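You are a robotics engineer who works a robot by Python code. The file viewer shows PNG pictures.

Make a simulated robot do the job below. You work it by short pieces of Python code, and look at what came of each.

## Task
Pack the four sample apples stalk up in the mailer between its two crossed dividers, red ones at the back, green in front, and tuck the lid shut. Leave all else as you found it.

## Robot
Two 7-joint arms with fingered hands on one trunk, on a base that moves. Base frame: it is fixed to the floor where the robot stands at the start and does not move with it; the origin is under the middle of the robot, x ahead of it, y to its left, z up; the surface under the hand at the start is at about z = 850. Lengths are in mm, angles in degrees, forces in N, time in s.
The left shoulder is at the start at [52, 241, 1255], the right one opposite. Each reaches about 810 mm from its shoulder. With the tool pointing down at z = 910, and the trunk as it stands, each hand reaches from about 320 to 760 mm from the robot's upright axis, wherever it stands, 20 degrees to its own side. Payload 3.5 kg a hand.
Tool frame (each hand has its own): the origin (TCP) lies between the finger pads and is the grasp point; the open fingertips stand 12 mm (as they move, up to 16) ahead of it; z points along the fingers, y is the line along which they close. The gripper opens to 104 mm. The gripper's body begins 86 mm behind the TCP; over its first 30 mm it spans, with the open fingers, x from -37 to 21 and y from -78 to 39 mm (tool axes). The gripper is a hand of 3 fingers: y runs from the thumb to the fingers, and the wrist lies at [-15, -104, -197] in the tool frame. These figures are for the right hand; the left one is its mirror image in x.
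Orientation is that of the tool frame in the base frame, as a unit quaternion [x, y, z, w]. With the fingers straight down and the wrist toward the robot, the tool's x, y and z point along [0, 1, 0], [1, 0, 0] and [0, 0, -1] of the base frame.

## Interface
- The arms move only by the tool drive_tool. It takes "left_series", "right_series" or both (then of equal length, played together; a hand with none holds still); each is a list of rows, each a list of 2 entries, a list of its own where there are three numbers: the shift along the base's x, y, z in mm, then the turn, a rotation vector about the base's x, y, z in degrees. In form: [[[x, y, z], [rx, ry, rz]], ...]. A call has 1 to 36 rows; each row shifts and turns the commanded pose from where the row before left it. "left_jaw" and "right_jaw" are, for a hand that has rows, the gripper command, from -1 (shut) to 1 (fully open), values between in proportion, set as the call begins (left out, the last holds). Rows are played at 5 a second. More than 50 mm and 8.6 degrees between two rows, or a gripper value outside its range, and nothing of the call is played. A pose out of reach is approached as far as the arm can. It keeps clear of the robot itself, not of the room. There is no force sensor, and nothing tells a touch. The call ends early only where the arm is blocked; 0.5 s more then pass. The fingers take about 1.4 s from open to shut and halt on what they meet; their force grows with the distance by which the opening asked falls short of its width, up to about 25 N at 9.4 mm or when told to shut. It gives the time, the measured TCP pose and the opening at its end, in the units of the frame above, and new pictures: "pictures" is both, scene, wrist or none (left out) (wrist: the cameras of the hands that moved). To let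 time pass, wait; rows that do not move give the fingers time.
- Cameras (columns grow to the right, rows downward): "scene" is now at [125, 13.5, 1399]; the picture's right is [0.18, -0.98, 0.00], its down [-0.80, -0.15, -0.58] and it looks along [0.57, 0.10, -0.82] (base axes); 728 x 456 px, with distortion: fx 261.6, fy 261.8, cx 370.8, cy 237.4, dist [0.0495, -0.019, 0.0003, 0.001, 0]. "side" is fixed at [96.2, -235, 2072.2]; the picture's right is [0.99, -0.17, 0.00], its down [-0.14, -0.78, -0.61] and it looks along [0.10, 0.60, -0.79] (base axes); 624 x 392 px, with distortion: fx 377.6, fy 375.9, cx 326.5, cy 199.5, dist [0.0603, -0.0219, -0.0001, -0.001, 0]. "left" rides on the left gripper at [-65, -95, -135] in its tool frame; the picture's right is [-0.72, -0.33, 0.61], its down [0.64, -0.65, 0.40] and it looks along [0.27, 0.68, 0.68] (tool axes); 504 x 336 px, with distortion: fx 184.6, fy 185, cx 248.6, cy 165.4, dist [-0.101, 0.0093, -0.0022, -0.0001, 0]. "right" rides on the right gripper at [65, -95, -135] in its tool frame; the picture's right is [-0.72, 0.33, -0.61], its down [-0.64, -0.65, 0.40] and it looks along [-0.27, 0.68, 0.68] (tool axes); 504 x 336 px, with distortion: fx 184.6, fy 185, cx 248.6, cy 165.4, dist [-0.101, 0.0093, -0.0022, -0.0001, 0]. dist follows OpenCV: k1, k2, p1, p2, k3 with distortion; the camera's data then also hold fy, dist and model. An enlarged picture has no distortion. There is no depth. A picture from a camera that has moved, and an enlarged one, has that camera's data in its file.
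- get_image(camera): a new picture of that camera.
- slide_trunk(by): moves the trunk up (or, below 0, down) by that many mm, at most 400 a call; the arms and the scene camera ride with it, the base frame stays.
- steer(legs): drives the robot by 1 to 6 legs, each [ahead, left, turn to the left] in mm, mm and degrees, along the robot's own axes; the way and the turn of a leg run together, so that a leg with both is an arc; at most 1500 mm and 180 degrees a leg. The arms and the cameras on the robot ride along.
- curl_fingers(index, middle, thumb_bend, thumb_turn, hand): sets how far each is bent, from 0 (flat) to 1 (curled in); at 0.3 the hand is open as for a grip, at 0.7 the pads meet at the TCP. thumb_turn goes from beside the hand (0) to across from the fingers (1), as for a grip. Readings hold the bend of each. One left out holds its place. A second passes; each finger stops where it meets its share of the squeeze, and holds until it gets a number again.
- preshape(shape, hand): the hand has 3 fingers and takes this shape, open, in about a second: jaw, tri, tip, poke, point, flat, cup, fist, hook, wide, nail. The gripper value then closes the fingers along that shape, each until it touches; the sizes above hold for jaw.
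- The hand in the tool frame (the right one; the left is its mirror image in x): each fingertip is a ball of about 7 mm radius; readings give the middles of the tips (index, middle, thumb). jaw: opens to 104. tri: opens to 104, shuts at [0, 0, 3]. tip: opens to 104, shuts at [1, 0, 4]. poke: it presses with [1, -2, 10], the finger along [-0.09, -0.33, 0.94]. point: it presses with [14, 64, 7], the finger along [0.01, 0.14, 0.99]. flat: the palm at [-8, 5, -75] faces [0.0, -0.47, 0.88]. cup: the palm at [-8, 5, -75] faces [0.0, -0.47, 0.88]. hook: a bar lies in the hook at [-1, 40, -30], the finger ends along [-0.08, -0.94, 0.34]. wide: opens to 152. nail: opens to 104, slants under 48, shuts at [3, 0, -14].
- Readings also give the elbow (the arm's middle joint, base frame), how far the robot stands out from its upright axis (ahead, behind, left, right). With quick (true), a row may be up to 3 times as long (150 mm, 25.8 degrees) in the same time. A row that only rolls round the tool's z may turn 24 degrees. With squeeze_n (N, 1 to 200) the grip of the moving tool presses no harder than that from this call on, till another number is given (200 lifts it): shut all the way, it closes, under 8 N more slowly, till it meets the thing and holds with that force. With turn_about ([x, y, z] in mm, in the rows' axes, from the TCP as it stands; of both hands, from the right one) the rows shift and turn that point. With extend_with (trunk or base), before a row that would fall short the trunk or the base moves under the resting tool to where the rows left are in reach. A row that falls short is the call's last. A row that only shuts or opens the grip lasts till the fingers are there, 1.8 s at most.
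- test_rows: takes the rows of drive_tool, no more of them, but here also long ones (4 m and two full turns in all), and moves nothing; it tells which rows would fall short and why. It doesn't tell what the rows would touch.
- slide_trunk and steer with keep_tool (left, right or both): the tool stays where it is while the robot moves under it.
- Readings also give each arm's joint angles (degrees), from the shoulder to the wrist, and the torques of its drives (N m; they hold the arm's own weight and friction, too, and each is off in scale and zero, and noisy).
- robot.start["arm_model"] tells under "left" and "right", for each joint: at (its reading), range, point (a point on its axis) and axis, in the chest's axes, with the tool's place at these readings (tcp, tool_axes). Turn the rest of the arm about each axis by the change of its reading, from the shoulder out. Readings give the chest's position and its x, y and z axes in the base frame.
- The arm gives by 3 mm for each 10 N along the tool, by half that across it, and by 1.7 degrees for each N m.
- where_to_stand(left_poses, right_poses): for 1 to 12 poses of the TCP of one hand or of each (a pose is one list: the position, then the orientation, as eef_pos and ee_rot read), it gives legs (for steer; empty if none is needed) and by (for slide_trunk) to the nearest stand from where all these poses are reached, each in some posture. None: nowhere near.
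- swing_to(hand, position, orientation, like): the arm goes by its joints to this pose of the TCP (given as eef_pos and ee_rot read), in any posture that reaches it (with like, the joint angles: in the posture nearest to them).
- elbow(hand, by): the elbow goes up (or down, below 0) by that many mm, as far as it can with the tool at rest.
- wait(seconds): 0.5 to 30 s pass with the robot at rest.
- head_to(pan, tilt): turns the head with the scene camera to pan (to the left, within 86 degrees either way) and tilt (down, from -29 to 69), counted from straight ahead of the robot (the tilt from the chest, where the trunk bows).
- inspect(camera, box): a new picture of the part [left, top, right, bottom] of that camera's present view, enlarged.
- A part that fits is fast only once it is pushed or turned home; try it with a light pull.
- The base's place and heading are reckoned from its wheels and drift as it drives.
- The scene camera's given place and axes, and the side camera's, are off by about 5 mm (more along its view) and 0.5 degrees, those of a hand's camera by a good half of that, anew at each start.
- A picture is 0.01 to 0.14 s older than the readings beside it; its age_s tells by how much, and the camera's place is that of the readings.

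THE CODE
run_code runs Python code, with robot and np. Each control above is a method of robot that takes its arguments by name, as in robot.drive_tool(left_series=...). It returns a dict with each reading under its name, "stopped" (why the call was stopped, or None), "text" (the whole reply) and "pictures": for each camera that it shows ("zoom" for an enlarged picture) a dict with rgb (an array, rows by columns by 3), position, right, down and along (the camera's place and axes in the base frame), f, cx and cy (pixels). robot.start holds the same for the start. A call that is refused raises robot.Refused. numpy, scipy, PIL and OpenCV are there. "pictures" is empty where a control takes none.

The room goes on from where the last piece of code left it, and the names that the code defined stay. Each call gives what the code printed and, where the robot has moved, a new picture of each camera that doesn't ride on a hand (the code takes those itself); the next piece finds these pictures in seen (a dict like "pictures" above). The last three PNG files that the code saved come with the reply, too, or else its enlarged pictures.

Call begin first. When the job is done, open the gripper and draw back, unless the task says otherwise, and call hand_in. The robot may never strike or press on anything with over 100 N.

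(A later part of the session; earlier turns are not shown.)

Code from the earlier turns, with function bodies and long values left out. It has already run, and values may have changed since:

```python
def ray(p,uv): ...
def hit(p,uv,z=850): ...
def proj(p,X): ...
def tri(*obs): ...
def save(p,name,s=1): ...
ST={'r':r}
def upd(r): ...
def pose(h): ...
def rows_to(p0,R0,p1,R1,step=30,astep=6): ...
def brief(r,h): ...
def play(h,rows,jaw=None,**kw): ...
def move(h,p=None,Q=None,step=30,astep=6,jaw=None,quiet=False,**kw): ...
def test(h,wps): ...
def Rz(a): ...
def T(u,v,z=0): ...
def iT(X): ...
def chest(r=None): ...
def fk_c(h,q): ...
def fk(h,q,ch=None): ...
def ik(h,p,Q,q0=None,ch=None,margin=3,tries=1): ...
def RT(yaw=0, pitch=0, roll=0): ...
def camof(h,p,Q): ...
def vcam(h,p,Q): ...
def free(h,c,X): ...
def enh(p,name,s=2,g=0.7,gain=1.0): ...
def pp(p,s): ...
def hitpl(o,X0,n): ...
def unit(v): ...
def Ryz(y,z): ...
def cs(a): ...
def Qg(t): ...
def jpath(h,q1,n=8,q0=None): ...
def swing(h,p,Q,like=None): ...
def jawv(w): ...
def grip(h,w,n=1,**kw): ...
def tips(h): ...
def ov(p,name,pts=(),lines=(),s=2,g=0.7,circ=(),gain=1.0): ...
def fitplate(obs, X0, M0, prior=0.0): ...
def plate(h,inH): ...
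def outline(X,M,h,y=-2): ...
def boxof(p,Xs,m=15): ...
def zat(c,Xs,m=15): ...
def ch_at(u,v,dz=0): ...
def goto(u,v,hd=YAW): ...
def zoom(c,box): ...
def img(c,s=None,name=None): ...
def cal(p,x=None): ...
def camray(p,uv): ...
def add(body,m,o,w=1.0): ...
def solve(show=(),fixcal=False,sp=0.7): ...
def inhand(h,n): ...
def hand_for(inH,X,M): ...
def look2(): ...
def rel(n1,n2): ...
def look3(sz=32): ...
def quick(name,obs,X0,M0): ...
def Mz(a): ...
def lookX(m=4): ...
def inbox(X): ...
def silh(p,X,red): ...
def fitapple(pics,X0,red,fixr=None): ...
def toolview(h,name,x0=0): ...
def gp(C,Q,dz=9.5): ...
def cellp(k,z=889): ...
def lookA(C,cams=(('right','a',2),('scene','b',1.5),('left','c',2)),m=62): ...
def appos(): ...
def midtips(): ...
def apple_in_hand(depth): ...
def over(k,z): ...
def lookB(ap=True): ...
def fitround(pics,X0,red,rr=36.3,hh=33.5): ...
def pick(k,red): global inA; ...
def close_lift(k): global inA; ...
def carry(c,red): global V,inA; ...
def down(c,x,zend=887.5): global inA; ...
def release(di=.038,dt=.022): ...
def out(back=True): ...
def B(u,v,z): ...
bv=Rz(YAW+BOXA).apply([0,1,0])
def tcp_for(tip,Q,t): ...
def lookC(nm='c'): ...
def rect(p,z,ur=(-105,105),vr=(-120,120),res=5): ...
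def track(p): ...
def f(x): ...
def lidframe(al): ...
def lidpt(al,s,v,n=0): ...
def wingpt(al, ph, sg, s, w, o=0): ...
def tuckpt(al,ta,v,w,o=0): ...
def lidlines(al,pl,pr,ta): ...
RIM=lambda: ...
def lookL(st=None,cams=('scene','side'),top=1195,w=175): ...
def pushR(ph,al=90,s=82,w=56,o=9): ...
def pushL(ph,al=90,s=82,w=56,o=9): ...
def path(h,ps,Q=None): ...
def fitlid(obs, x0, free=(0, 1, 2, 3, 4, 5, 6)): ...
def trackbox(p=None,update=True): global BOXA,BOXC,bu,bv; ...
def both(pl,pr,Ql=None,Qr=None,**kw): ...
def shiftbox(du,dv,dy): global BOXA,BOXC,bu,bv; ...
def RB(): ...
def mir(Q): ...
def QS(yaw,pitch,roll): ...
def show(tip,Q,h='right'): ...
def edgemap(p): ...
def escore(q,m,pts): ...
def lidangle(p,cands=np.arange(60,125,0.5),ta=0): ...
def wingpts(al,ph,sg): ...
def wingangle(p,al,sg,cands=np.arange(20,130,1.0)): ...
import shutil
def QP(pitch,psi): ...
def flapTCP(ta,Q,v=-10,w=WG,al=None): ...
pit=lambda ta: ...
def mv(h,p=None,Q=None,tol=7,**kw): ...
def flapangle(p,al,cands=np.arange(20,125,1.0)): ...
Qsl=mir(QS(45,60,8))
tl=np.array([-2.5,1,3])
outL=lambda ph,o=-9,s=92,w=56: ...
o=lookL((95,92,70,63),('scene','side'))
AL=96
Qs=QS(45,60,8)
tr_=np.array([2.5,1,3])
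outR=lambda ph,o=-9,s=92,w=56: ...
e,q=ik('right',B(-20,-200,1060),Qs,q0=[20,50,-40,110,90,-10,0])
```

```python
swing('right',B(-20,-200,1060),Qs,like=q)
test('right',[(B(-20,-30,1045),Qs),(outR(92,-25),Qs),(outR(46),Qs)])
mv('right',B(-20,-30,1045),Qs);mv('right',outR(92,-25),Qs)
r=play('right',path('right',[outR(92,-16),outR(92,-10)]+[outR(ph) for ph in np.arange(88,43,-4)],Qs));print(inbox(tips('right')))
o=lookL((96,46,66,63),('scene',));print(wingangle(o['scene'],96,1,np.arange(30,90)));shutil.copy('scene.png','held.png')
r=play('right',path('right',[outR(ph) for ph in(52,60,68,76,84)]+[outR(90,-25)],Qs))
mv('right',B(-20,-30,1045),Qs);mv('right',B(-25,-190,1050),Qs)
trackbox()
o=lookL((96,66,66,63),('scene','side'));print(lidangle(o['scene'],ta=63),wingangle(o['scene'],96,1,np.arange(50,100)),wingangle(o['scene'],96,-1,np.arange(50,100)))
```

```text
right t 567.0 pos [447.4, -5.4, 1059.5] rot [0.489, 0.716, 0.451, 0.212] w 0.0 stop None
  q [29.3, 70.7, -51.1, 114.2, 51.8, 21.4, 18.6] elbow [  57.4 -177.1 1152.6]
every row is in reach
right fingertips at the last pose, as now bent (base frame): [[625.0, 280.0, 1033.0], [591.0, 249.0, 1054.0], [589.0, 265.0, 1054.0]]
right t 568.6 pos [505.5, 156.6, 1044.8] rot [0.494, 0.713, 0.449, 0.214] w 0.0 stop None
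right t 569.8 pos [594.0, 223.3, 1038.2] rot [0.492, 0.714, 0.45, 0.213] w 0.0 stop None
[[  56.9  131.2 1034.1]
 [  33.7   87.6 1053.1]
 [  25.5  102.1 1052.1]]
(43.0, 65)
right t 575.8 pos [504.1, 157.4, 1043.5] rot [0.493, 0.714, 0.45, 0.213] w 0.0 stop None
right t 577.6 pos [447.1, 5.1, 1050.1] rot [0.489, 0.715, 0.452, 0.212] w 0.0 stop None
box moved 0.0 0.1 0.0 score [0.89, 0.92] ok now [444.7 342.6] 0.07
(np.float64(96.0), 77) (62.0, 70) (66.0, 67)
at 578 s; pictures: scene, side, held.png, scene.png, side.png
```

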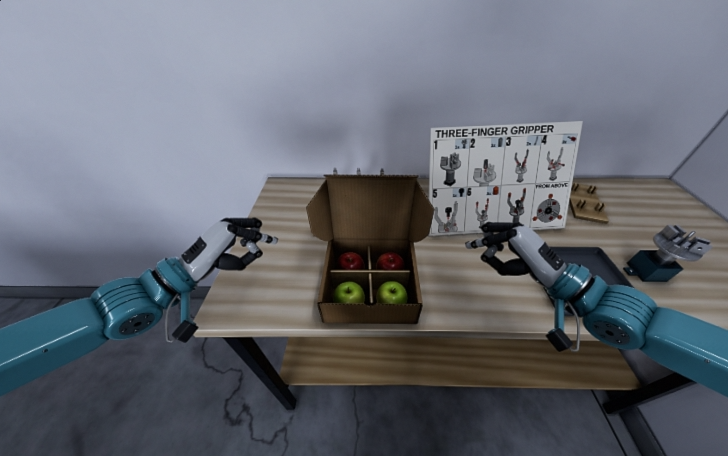

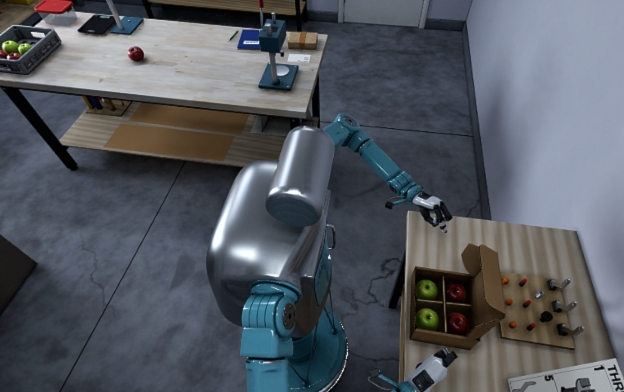

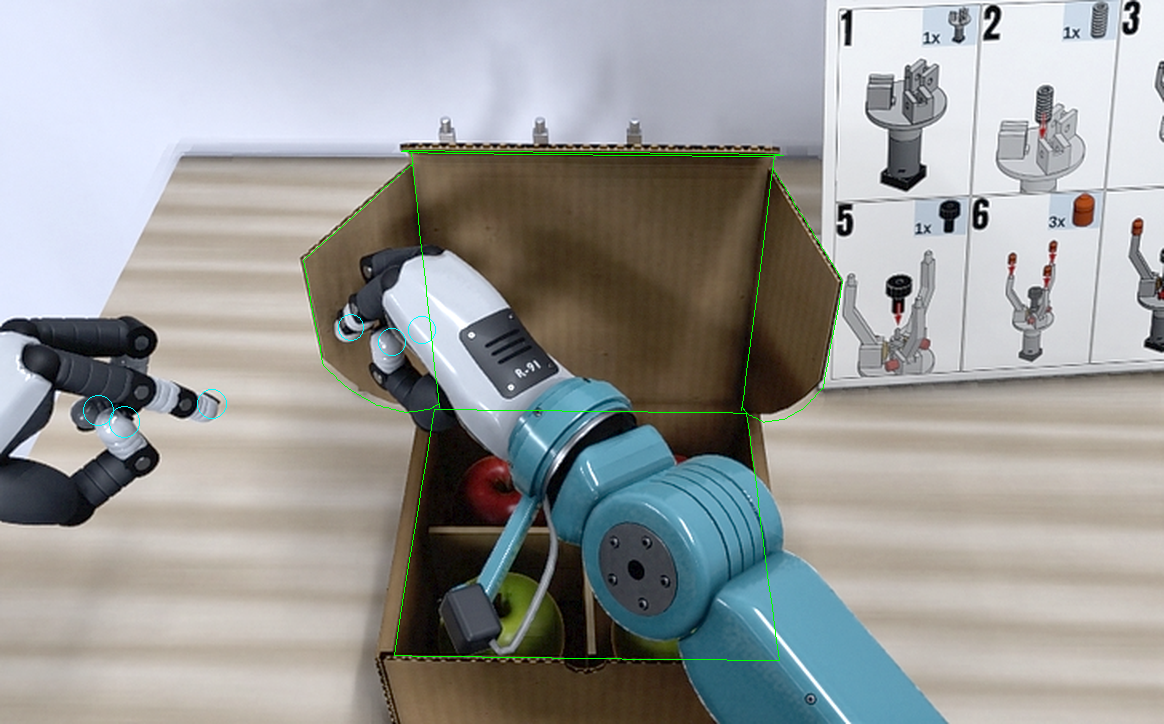

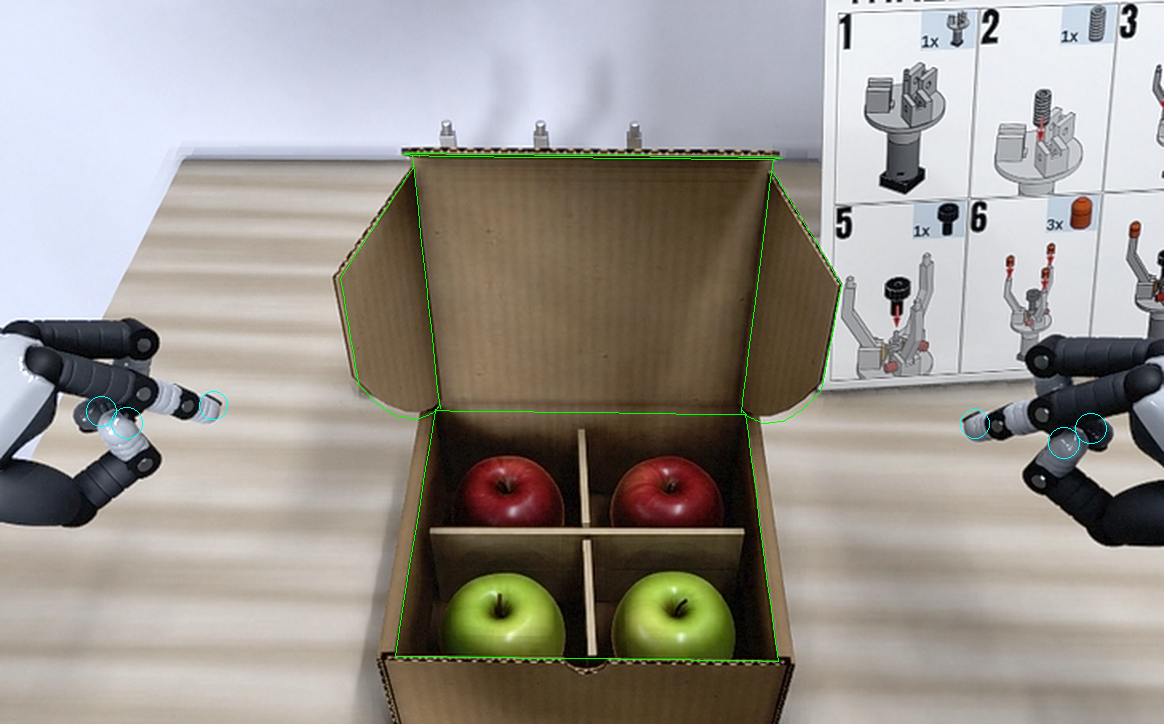

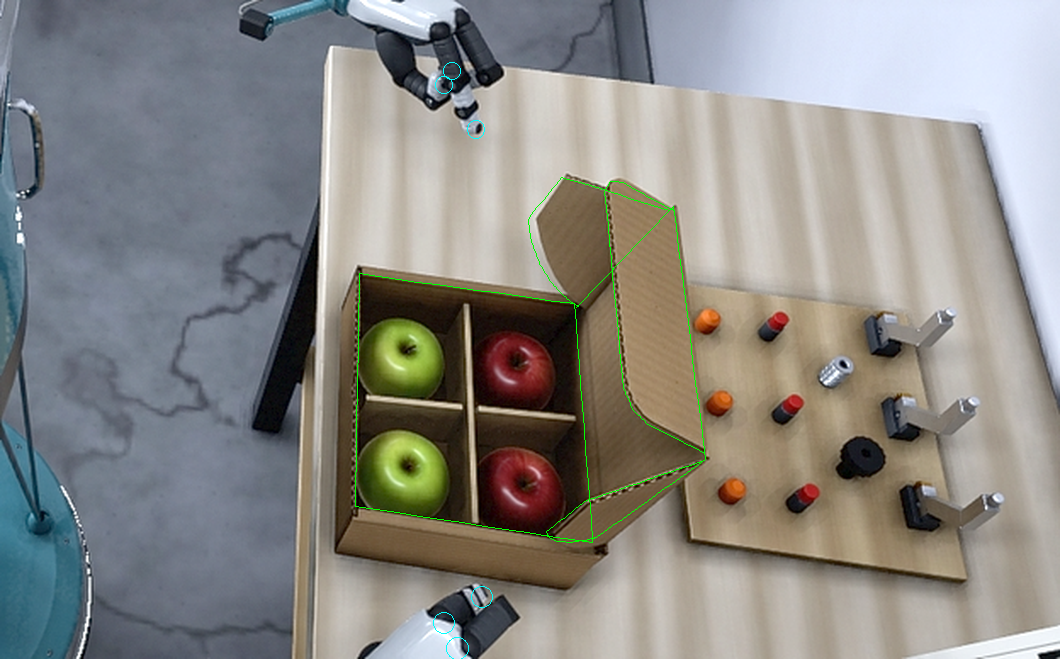

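```python
GA=23;SS=128
def Qlid(al,sg):   # sg=+1 left, -1 right
    a,nn=lidframe(al);back=-RB().apply(nn);inw=-sg*bv;c,s=cs(GA)
    return Ryz(c*back+s*inw,c*inw-s*back)
TH={'left':np.array([0,-30.8,3]),'right':np.array([0,-30.8,3])}
def holdTCP(al,sg,vt=103.0,bk=0):
    h='left' if sg>0 else 'right'
    return B(*lidpt(al,SS,sg*vt,47-bk))-Qlid(al,sg).apply(TH[h])
for sg,h in((1,'left'),(-1,'right')):
    Q=Qlid(96,sg);p=holdTCP(96,sg)
    print(h,'fingers',inbox(p+Q.apply([6*-sg,30.2,4])),lidpt(96,SS,sg*80,-9),'wrist',inbox(p+Q.apply([15*sg,-104,-197])),'knuckle',inbox(p+Q.apply([0,50,-50])))
    test(h,[(B(20,sg*230,1060),Qlid(96,sg)),(holdTCP(96,sg,160,8),Q),(holdTCP(96,sg,103,8),Q)]+[(holdTCP(al,sg),Qlid(al,sg)) for al in(96,80,65,50,35)])
```

```text
left fingers [ 112.7   78.2 1070.4] [ 112.3   80.  1064.4] wrist [  65.8  315.7 1054.2] knuckle [ 151.2  120.2 1060.3]
every row is in reach
left fingertips at the last pose, as now bent (base frame): [[536.0, 273.0, 999.0], [568.0, 313.0, 1005.0], [553.0, 312.0, 1012.0]]
right fingers [ 112.7  -78.2 1070.4] [ 112.3  -80.  1064.4] wrist [  65.8 -315.7 1054.2] knuckle [ 151.2 -120.2 1060.3]
every row is in reach
right fingertips at the last pose, as now bent (base frame): [[475.0, 99.0, 998.0], [477.0, 48.0, 1005.0], [466.0, 58.0, 1013.0]]
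at 578 s; pictures: scene, side
```

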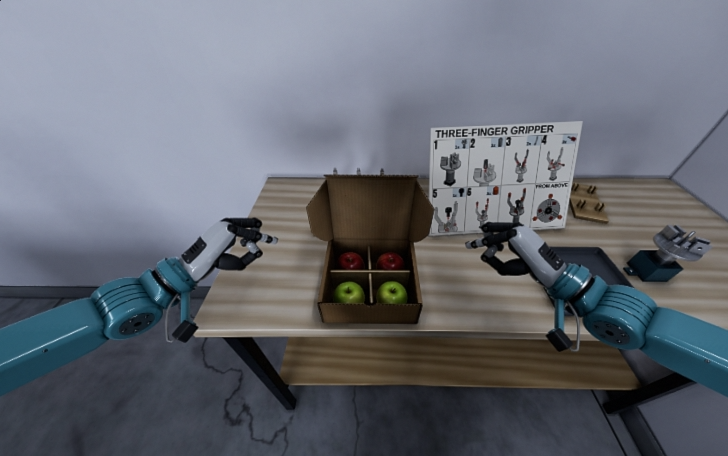

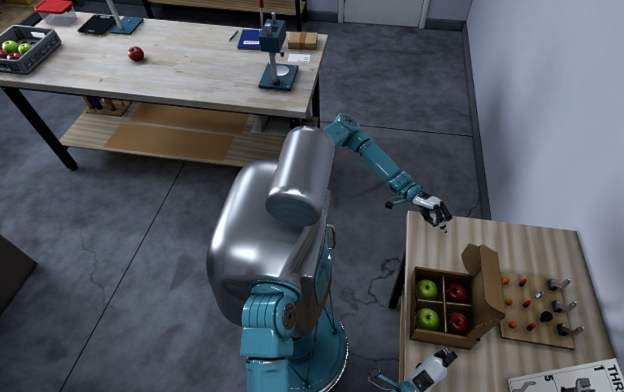

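```python
for sg,h in((1,'left'),(-1,'right')):
    mv(h,B(20,sg*230,1060),Qlid(96,sg))
    upd(robot.preshape(shape='jaw',hand=h));grip(h,47,squeeze_n=25)
    mv(h,holdTCP(96.5,sg,200,9),Qlid(96,sg));mv(h,holdTCP(96.5,sg,150,9),Qlid(96,sg),step=15)
    print(inbox(tips(h)),ST['r'][h+'_joint angles'])
o=lookL((96.5,62,66,63),('scene','side','right'),w=220)
```

```text
left t 581.3 pos [623.3, 389.5, 1059.5] rot [-0.618, -0.31, 0.674, -0.259] w 0.0 stop None
grip left 45.3 [[-5.4, 29.2, 3.9], [10.8, 29.9, 4.1], [-0.2, -31.0, 2.8]] [0.52, 0.52, 0.54, 1.0]
left t 585.2 pos [675.0, 339.3, 1064.7] rot [-0.619, -0.311, 0.673, -0.26] w 45.3 stop None
Traceback (most recent call last):
  File "code134", line 4, in <module>
    mv(h,holdTCP(96.5,sg,200,9),Qlid(96,sg));mv(h,holdTCP(96.5,sg,150,9),Qlid(96,sg),step=15)
    ~~^^^^^^^^^^^^^^^^^^^^^^^^^^^^^^^^^^^^^^
  File "code123", line 4, in mv
    if e>tol or a>4 or r['stopped']: raise RuntimeError(f'short by {e:.1f} mm {a:.1f} deg: '+r['text'][:400])
                                     ^^^^^^^^^^^^^^^^^^^^^^^^^^^^^^^^^^^^^^^^^^^^^^^^^^^^^^^^^^^^^^^^^^^^^^^^
RuntimeError: short by 17.2 mm 0.2 deg: time: 585.2
left_eef_pos: [675.0, 339.3, 1064.7]
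left_ee_rot: [-0.619, -0.311, 0.673, -0.26]
left_gripper_width: 45.3
left_shape: jaw
left_bend: [0.52, 0.52, 0.54, 1.0]
left_fingertips: [[-5.4, 29.2, 3.9], [10.8, 29.9, 4.1], [-0.4, -31.8, 3.2]]
left_joint angles: [74.7, 24.4, -96.1, 12.4, 9.4, 88.8, 164.5]
left_joint torques: [14.45, 1.61, 1.89, -0.2, 1.1, 0.31, -0.07]
left_elbow: [467.2, 556.0, 1
at 585 s; pictures: scene, side
```

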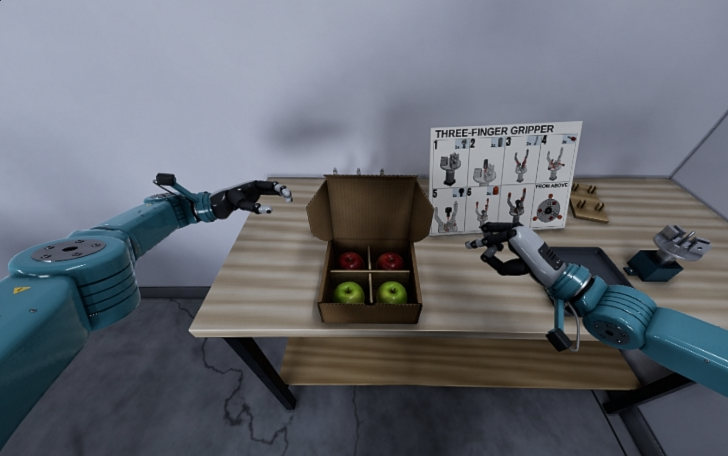

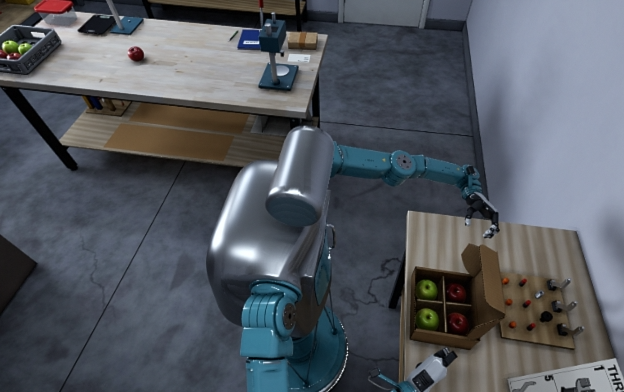

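```python
mv('left',B(-25,235,1065),Qlid(96,1))
mv('right',B(-30,-230,1060),None)
goto(-3,341)
trackbox()
for sg,h in((1,'left'),(-1,'right')):
    print(h,ST['r'][h+'_joint angles'])
    for q0 in ([20,45,-20,80,120,-60,10],[50,45,-60,70,130,-60,30],[50,45,-60,70,-30,60,160]):
        qq=q0;out=[]
        for p,Q in [(B(30,sg*235,1065),Qlid(96,sg)),(holdTCP(96,sg,150,9),Qlid(96,sg)),(holdTCP(96,sg),Qlid(96,sg)),(holdTCP(65,sg),Qlid(65,sg)),(holdTCP(35,sg),Qlid(35,sg))]:
            e,qq=ik(h,p,Q,qq);out.append((round(e,1),qq.round(0).tolist()))
        print(out[0],out[2],out[4])
```

```text
left t 586.6 pos [584.7, 407.6, 1064.7] rot [-0.616, -0.313, 0.673, -0.263] w 45.3 stop None
right t 587.6 pos [429.3, -29.2, 1060.9] rot [0.489, 0.715, 0.452, 0.212] w 0.0 stop None
base [  2.9 335.7   0. ] -19.1 None
box moved 1.0 0.1 0.0 score [0.9, 0.93] ok now [445.7 342.7] 0.07
left [72.3, 60.0, -95.3, 71.8, 8.6, 65.4, 156.1]
(np.float64(0.0), [31.0, 42.0, -15.0, 74.0, 132.0, -76.0, 9.0]) (np.float64(0.0), [41.0, 27.0, -26.0, 71.0, 121.0, -63.0, 14.0]) (np.float64(0.0), [18.0, 20.0, -10.0, 84.0, 123.0, -74.0, -53.0])
(np.float64(0.0), [37.0, 52.0, -35.0, 74.0, 149.0, -69.0, 0.0]) (np.float64(0.0), [48.0, 35.0, -45.0, 71.0, 140.0, -55.0, 6.0]) (np.float64(0.0), [21.0, 31.0, -24.0, 84.0, 137.0, -66.0, -61.0])
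(np.float64(0.0), [50.0, 59.0, -60.0, 73.0, -12.0, 65.0, 169.0]) (np.float64(0.0), [63.0, 42.0, -74.0, 71.0, -10.0, 49.0, 169.0]) (np.float64(0.0), [34.0, 44.0, -51.0, 84.0, -15.0, 57.0, 101.0])
right [28.1, 76.2, -51.8, 113.6, 49.2, 27.1, 23.7]
(np.float64(0.0), [31.0, 42.0, -16.0, 74.0, 132.0, -76.0, 9.0]) (np.float64(0.0), [41.0, 27.0, -26.0, 71.0, 121.0, -63.0, 14.0]) (np.float64(0.0), [18.0, 20.0, -10.0, 84.0, 123.0, -74.0, -53.0])
(np.float64(0.0), [37.0, 52.0, -35.0, 74.0, 149.0, -69.0, 0.0]) (np.float64(0.0), [48.0, 35.0, -45.0, 71.0, 140.0, -55.0, 6.0]) (np.float64(0.0), [21.0, 30.0, -24.0, 84.0, 137.0, -65.0, -61.0])
(np.float64(0.0), [50.0, 59.0, -61.0, 74.0, -12.0, 65.0, 169.0]) (np.float64(0.0), [63.0, 42.0, -74.0, 71.0, -10.0, 48.0, 169.0]) (np.float64(0.0), [34.0, 43.0, -52.0, 84.0, -15.0, 57.0, 101.0])
at 589 s; pictures: scene, side, 926_zoom.png
```

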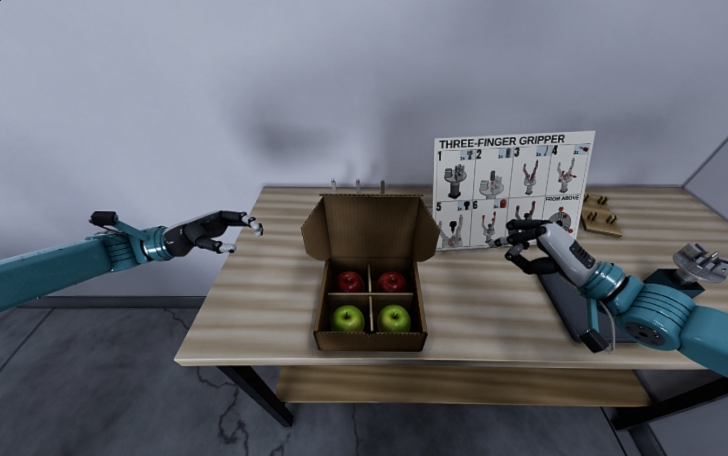

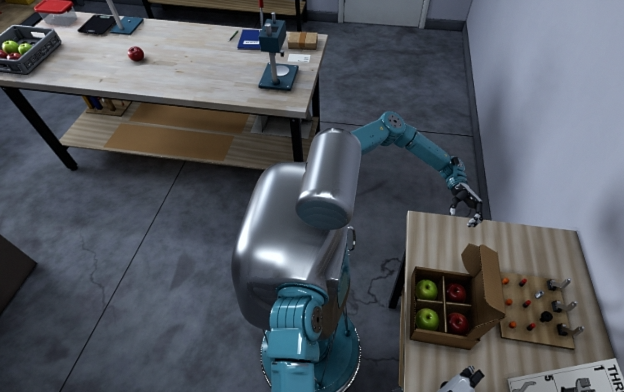

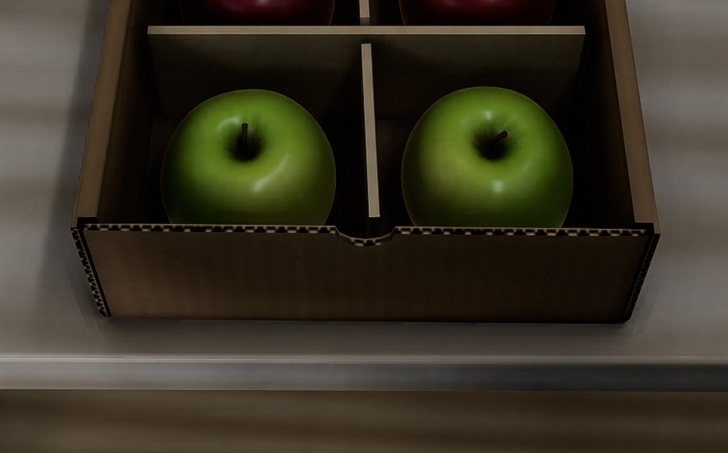

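```python
ok=True
for sg,h in((1,'left'),(-1,'right')):
    Q=Qlid(96,sg)
    t=test(h,[(B(30,sg*235,1062),Q),(holdTCP(96,sg,190,9),Q),(holdTCP(96,sg,103,8),Q)]+[(holdTCP(al,sg),Qlid(al,sg)) for al in(96,80,65,50,35)])
    ok&='every row' in t['text']
if ok:
    mv('right',B(30,-235,1062),Qlid(96,-1))
    upd(robot.preshape(shape='jaw',hand='right'));grip('right',47,squeeze_n=25)
    for sg,h in((1,'left'),(-1,'right')):
        mv(h,holdTCP(96.5,sg,190,9),Qlid(96,sg));mv(h,holdTCP(96.5,sg,150,9),Qlid(96,sg),step=15)
        print(inbox(tips(h)),ST['r'][h+'_joint angles'])
    o=lookL((96.5,62,66,63),('scene','side','right'),w=220)
```

```text
every row is in reach
left fingertips at the last pose, as now bent (base frame): [[545.0, 256.0, 1022.0], [559.0, 251.0, 1013.0], [528.0, 289.0, 972.0]]
every row is in reach
right fingertips at the last pose, as now bent (base frame): [[478.0, 101.0, 998.0], [480.0, 50.0, 1004.0], [469.0, 60.0, 1012.0]]
right t 592.7 pos [485.3, -54.7, 1062.7] rot [-0.497, -0.483, -0.468, 0.548] w 0.0 stop None
grip right 47.1 [[6.2, 29.8, 4.4], [-11.0, 30.8, 3.9], [-1.1, -30.9, 3.6]] [0.52, 0.52, 0.52, 1.0]
left t 596.5 pos [683.0, 315.3, 1068.0] rot [-0.618, -0.312, 0.673, -0.261] w 45.3 stop None
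left t 597.5 pos [670.9, 278.5, 1065.2] rot [-0.617, -0.312, 0.673, -0.261] w 45.3 stop None
[[ 122.3  125.8 1067.9]
 [ 121.1  125.4 1051.7]
 [  66.2  150.3 1068.9]] [73.9, 44.3, -93.8, 63.8, 8.4, 57.4, 158.7]
right t 598.7 pos [567.3, -25.5, 1066.8] rot [-0.496, -0.483, -0.467, 0.55] w 46.8 stop None
right t 599.8 pos [577.6, 14.6, 1065.3] rot [-0.496, -0.483, -0.467, 0.55] w 46.8 stop None
[[ 122.6 -122.9 1068. ]
 [ 120.3 -123.4 1051.6]
 [  65.  -147.9 1067.3]] [71.8, 44.3, -89.9, 64.7, 5.0, 56.4, 160.2]
at 600 s; pictures: scene, side, scene.png, side.png, right.png
```

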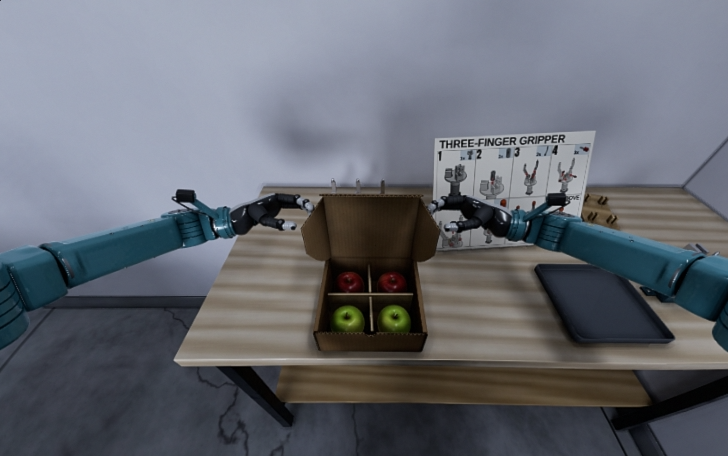

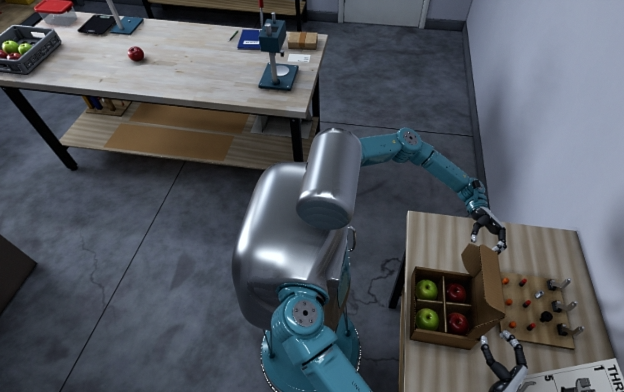

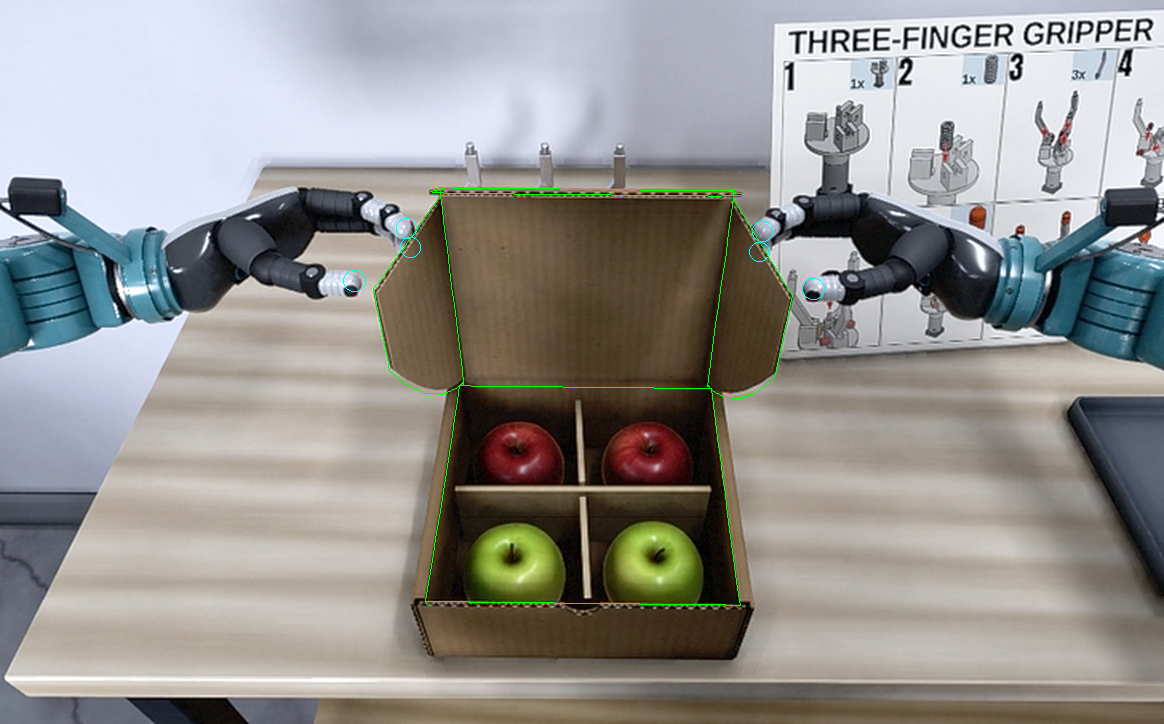

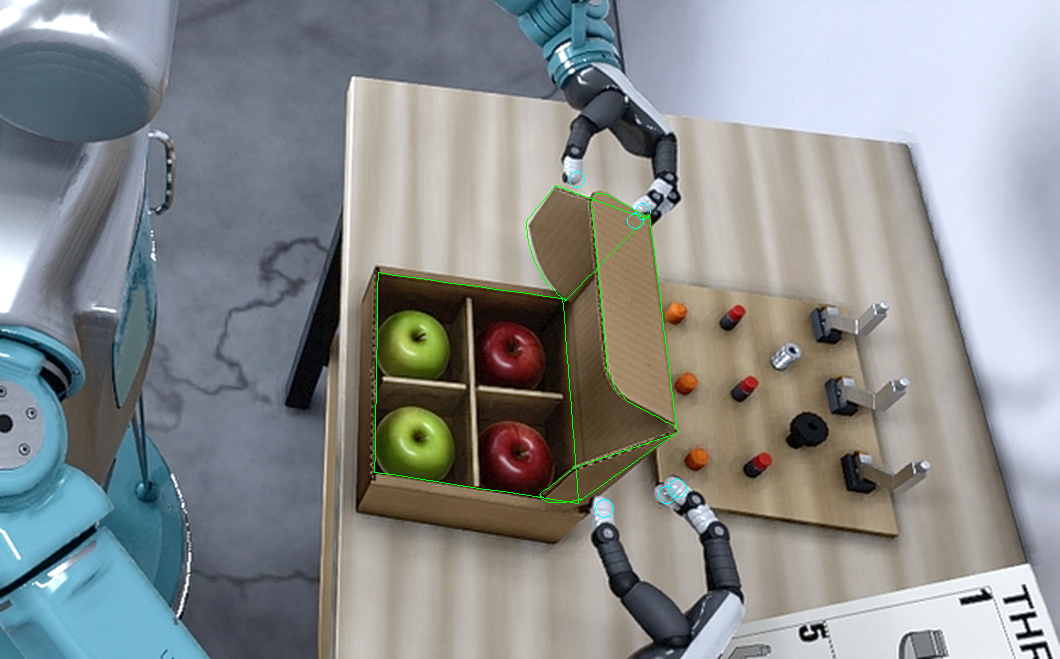

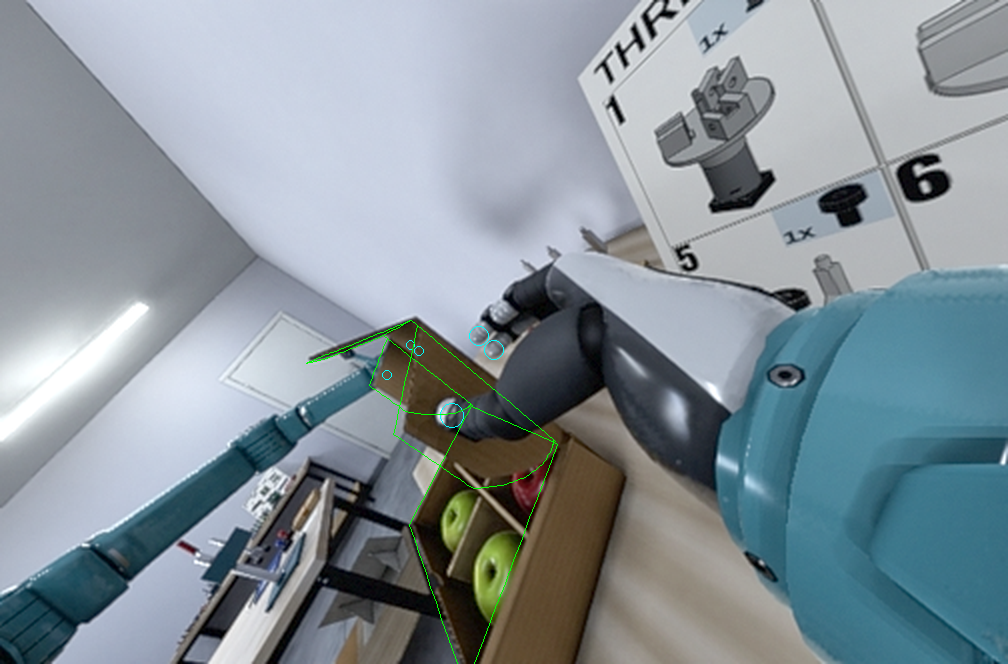

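```python
def bothlid(steps):
    return both([holdTCP(a,1,v,b) for a,v,b in steps],[holdTCP(a,-1,v,b) for a,v,b in steps],[Qlid(a,1) for a,v,b in steps],[Qlid(a,-1) for a,v,b in steps])
def lidco(X,al):
    a,nn=lidframe(al);d=inbox(X)-np.array([90,0,938.]);return np.stack([d@a,d[:,1],d@nn],1).round(1).tolist()
bothlid([(96.5,v,b) for v,b in((143,9),(136,9),(130,9),(125,8),(120,7),(116,6),(112,4),(109,3),(106,2),(103,1))])
print(lidco(tips('left'),96.5),lidco(tips('right'),96.5))
o=lookL((96,92,92,63),('scene',),w=160);shutil.copy('scene.png','held.png')
bothlid([(a,103,0) for a in np.arange(94,77,-2.0)])
print(lidco(tips('left'),78),lidco(tips('right'),78))
trackbox()
o=lookL((78,92,92,63),('scene','side'),w=160)
```

```text
t 602.2 errL [-0.6 -0.8 -0.6] errR [-1.3 -2.  -1.3]
[[132.9, 77.7, -8.6], [116.7, 77.3, -9.3], [127.5, 102.2, 47.2]] [[132.0, -80.0, -10.6], [115.5, -80.5, -10.0], [126.3, -105.7, 47.0]]
t 604.6 errL [ 1.4  1.  -0.1] errR [-0.2 -0.2  1.8]
[[133.2, 80.3, -8.9], [117.0, 79.8, -9.5], [128.1, 104.6, 47.0]] [[135.3, -78.0, -10.2], [118.8, -78.5, -9.6], [131.3, -103.6, 46.2]]
box moved 0.1 -0.1 -0.06 score [0.89, 0.93] ok now [445.8 342.6] 0.02
at 605 s; pictures: scene, side, held.png, scene.png, side.png
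```

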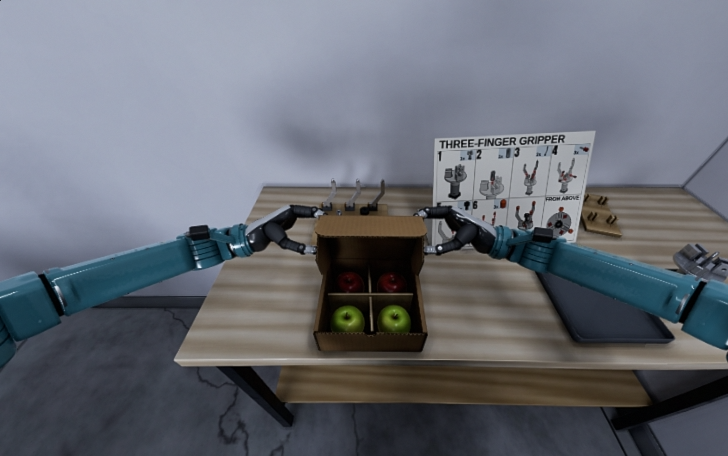

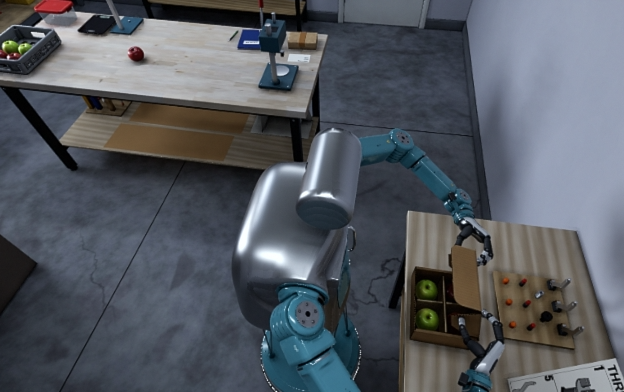

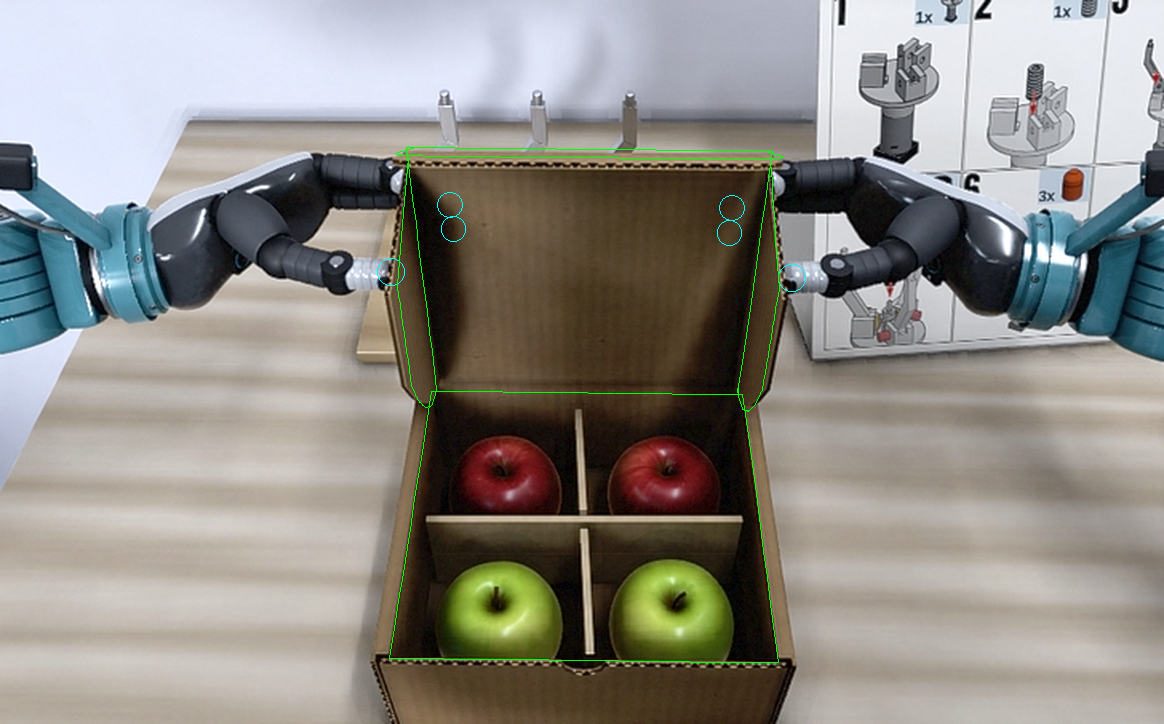

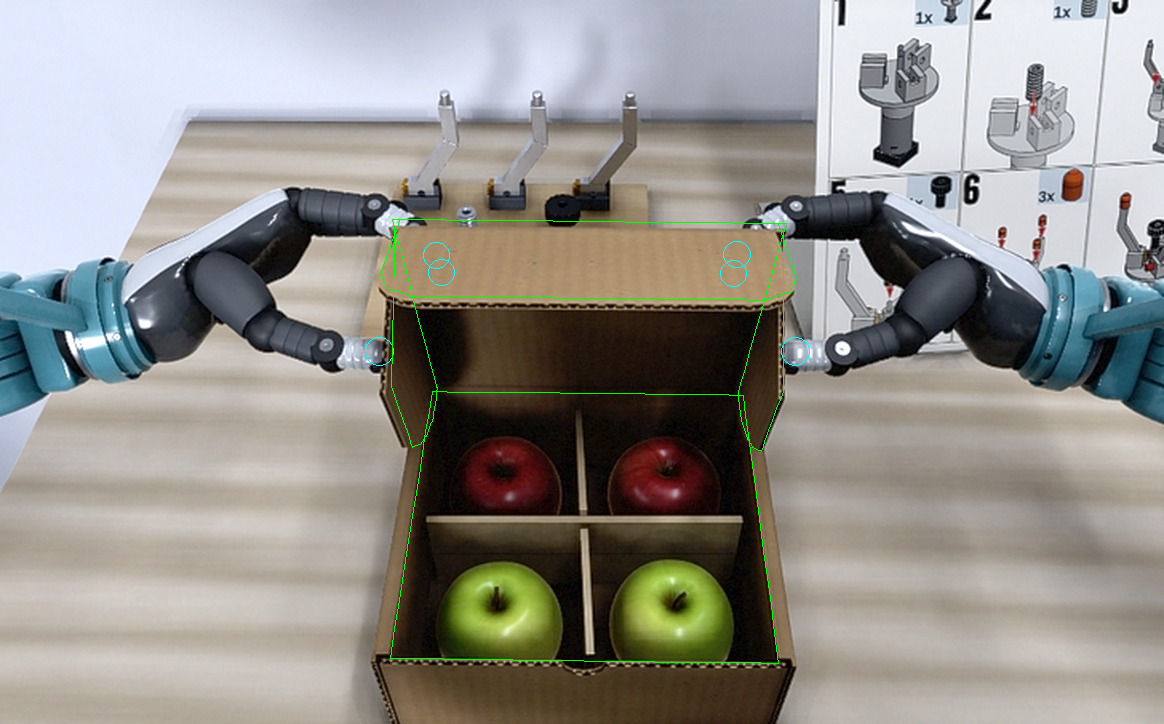

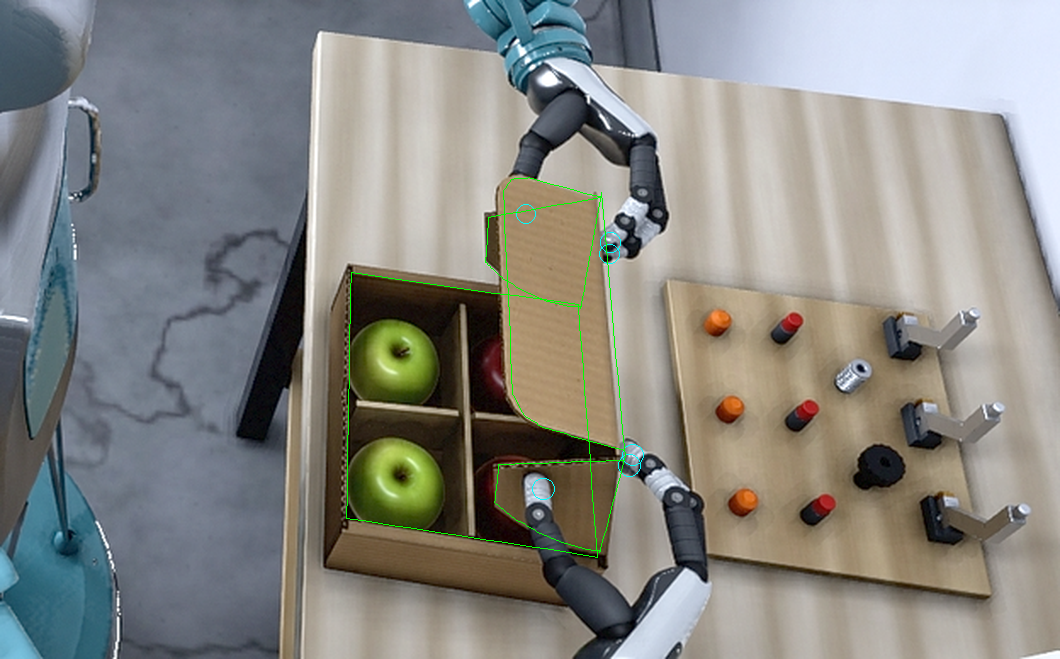

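```python
bothlid([(78,101.5,0),(77,99.5,0),(75,99.5,0),(73,99.5,0),(71.5,99.5,0)])
print(lidco(tips('left'),71),lidco(tips('right'),71))
def wingzoom(al,ph=90):
    for sg,n in((1,'wl'),(-1,'wr')):
        z=zat('scene',[B(u,sg*v,zz) for u in(90,-20) for v in(80,115) for zz in(925,960)],3)
        im=z['rgb'].astype(float);z2=dict(z);z2['rgb']=(255*(im/255)**0.6).astype(np.uint8)
        ov(cal(z2),n,lines=lidlines(al,ph,ph,63)+[RIM()],s=1.4)
wingzoom(70.5)
```

```text
t 606.0 errL [1.2 0.3 0.2] errR [ 0.2 -0.2  0.6]
[[133.0, 75.8, -10.0], [116.8, 75.4, -10.4], [128.8, 100.5, 45.8]] [[133.8, -74.2, -11.5], [117.1, -75.3, -10.5], [128.7, -99.8, 46.7]]
at 606 s; pictures: scene, side, wl.png, wr.png
```

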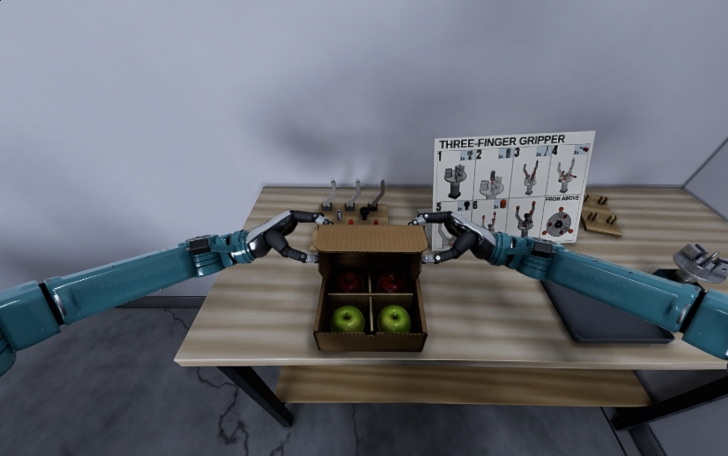

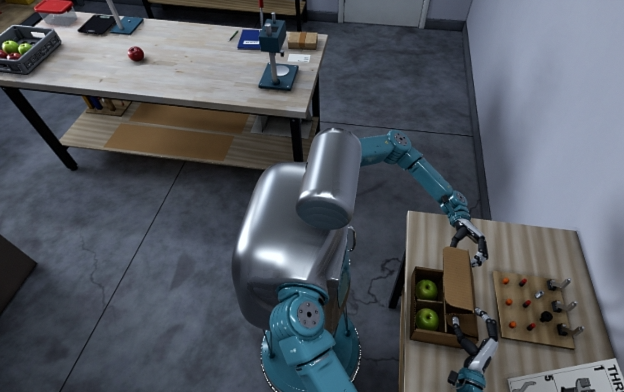

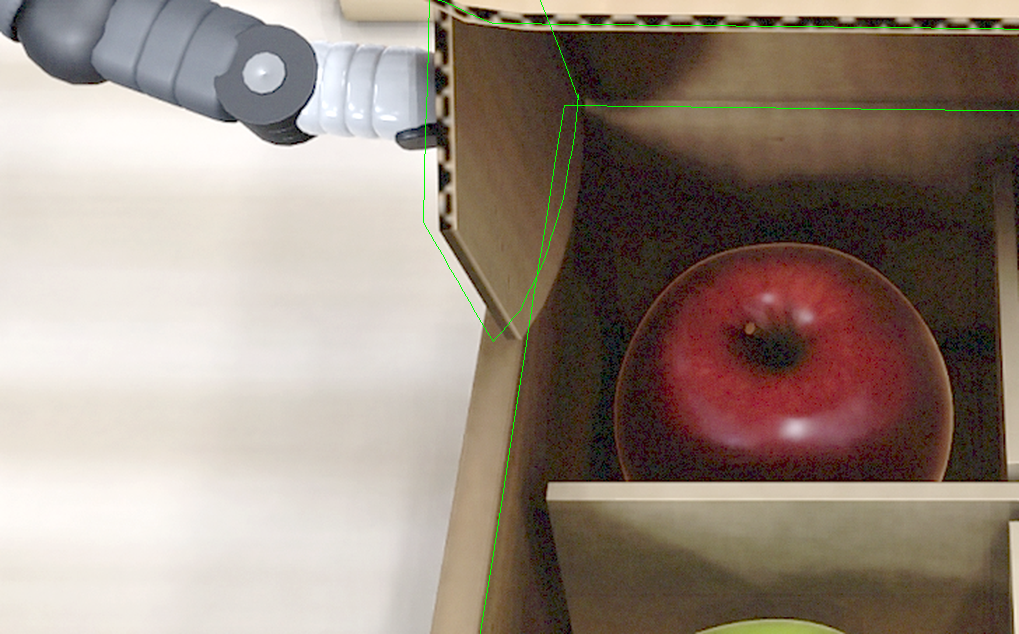

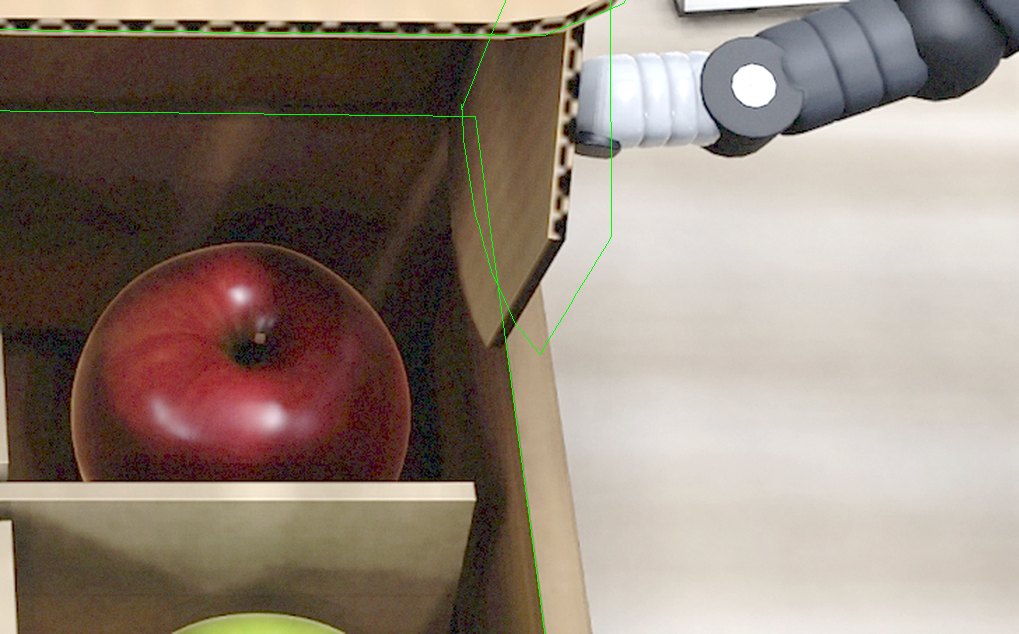

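```python
bothlid([(a,99.5,0) for a in(69,67,65,63,61,59,57)]+[(55,101,0),(53.5,103,0),(52,105,0),(51,108,0),(50,111,0)])
print(lidco(tips('left'),50),lidco(tips('right'),50))
trackbox()
wingzoom(49)
o=lookL((49,90,90,63),('side',),w=160,top=1120)
```

```text
t 609.0 errL [-3.4 -1.4  0.8] errR [ 0.2  1.3 -0.8]
[[135.6, 84.3, -6.4], [119.0, 85.2, -7.5], [130.9, 108.7, 49.6]] [[133.0, -84.5, -9.3], [117.0, -84.5, -9.0], [127.2, -110.1, 48.3]]
box moved -0.5 0.2 0.06 score [0.82, 0.92] ok now [445.3 342.8] 0.07
at 609 s; pictures: scene, side, wl.png, wr.png, side.png
```

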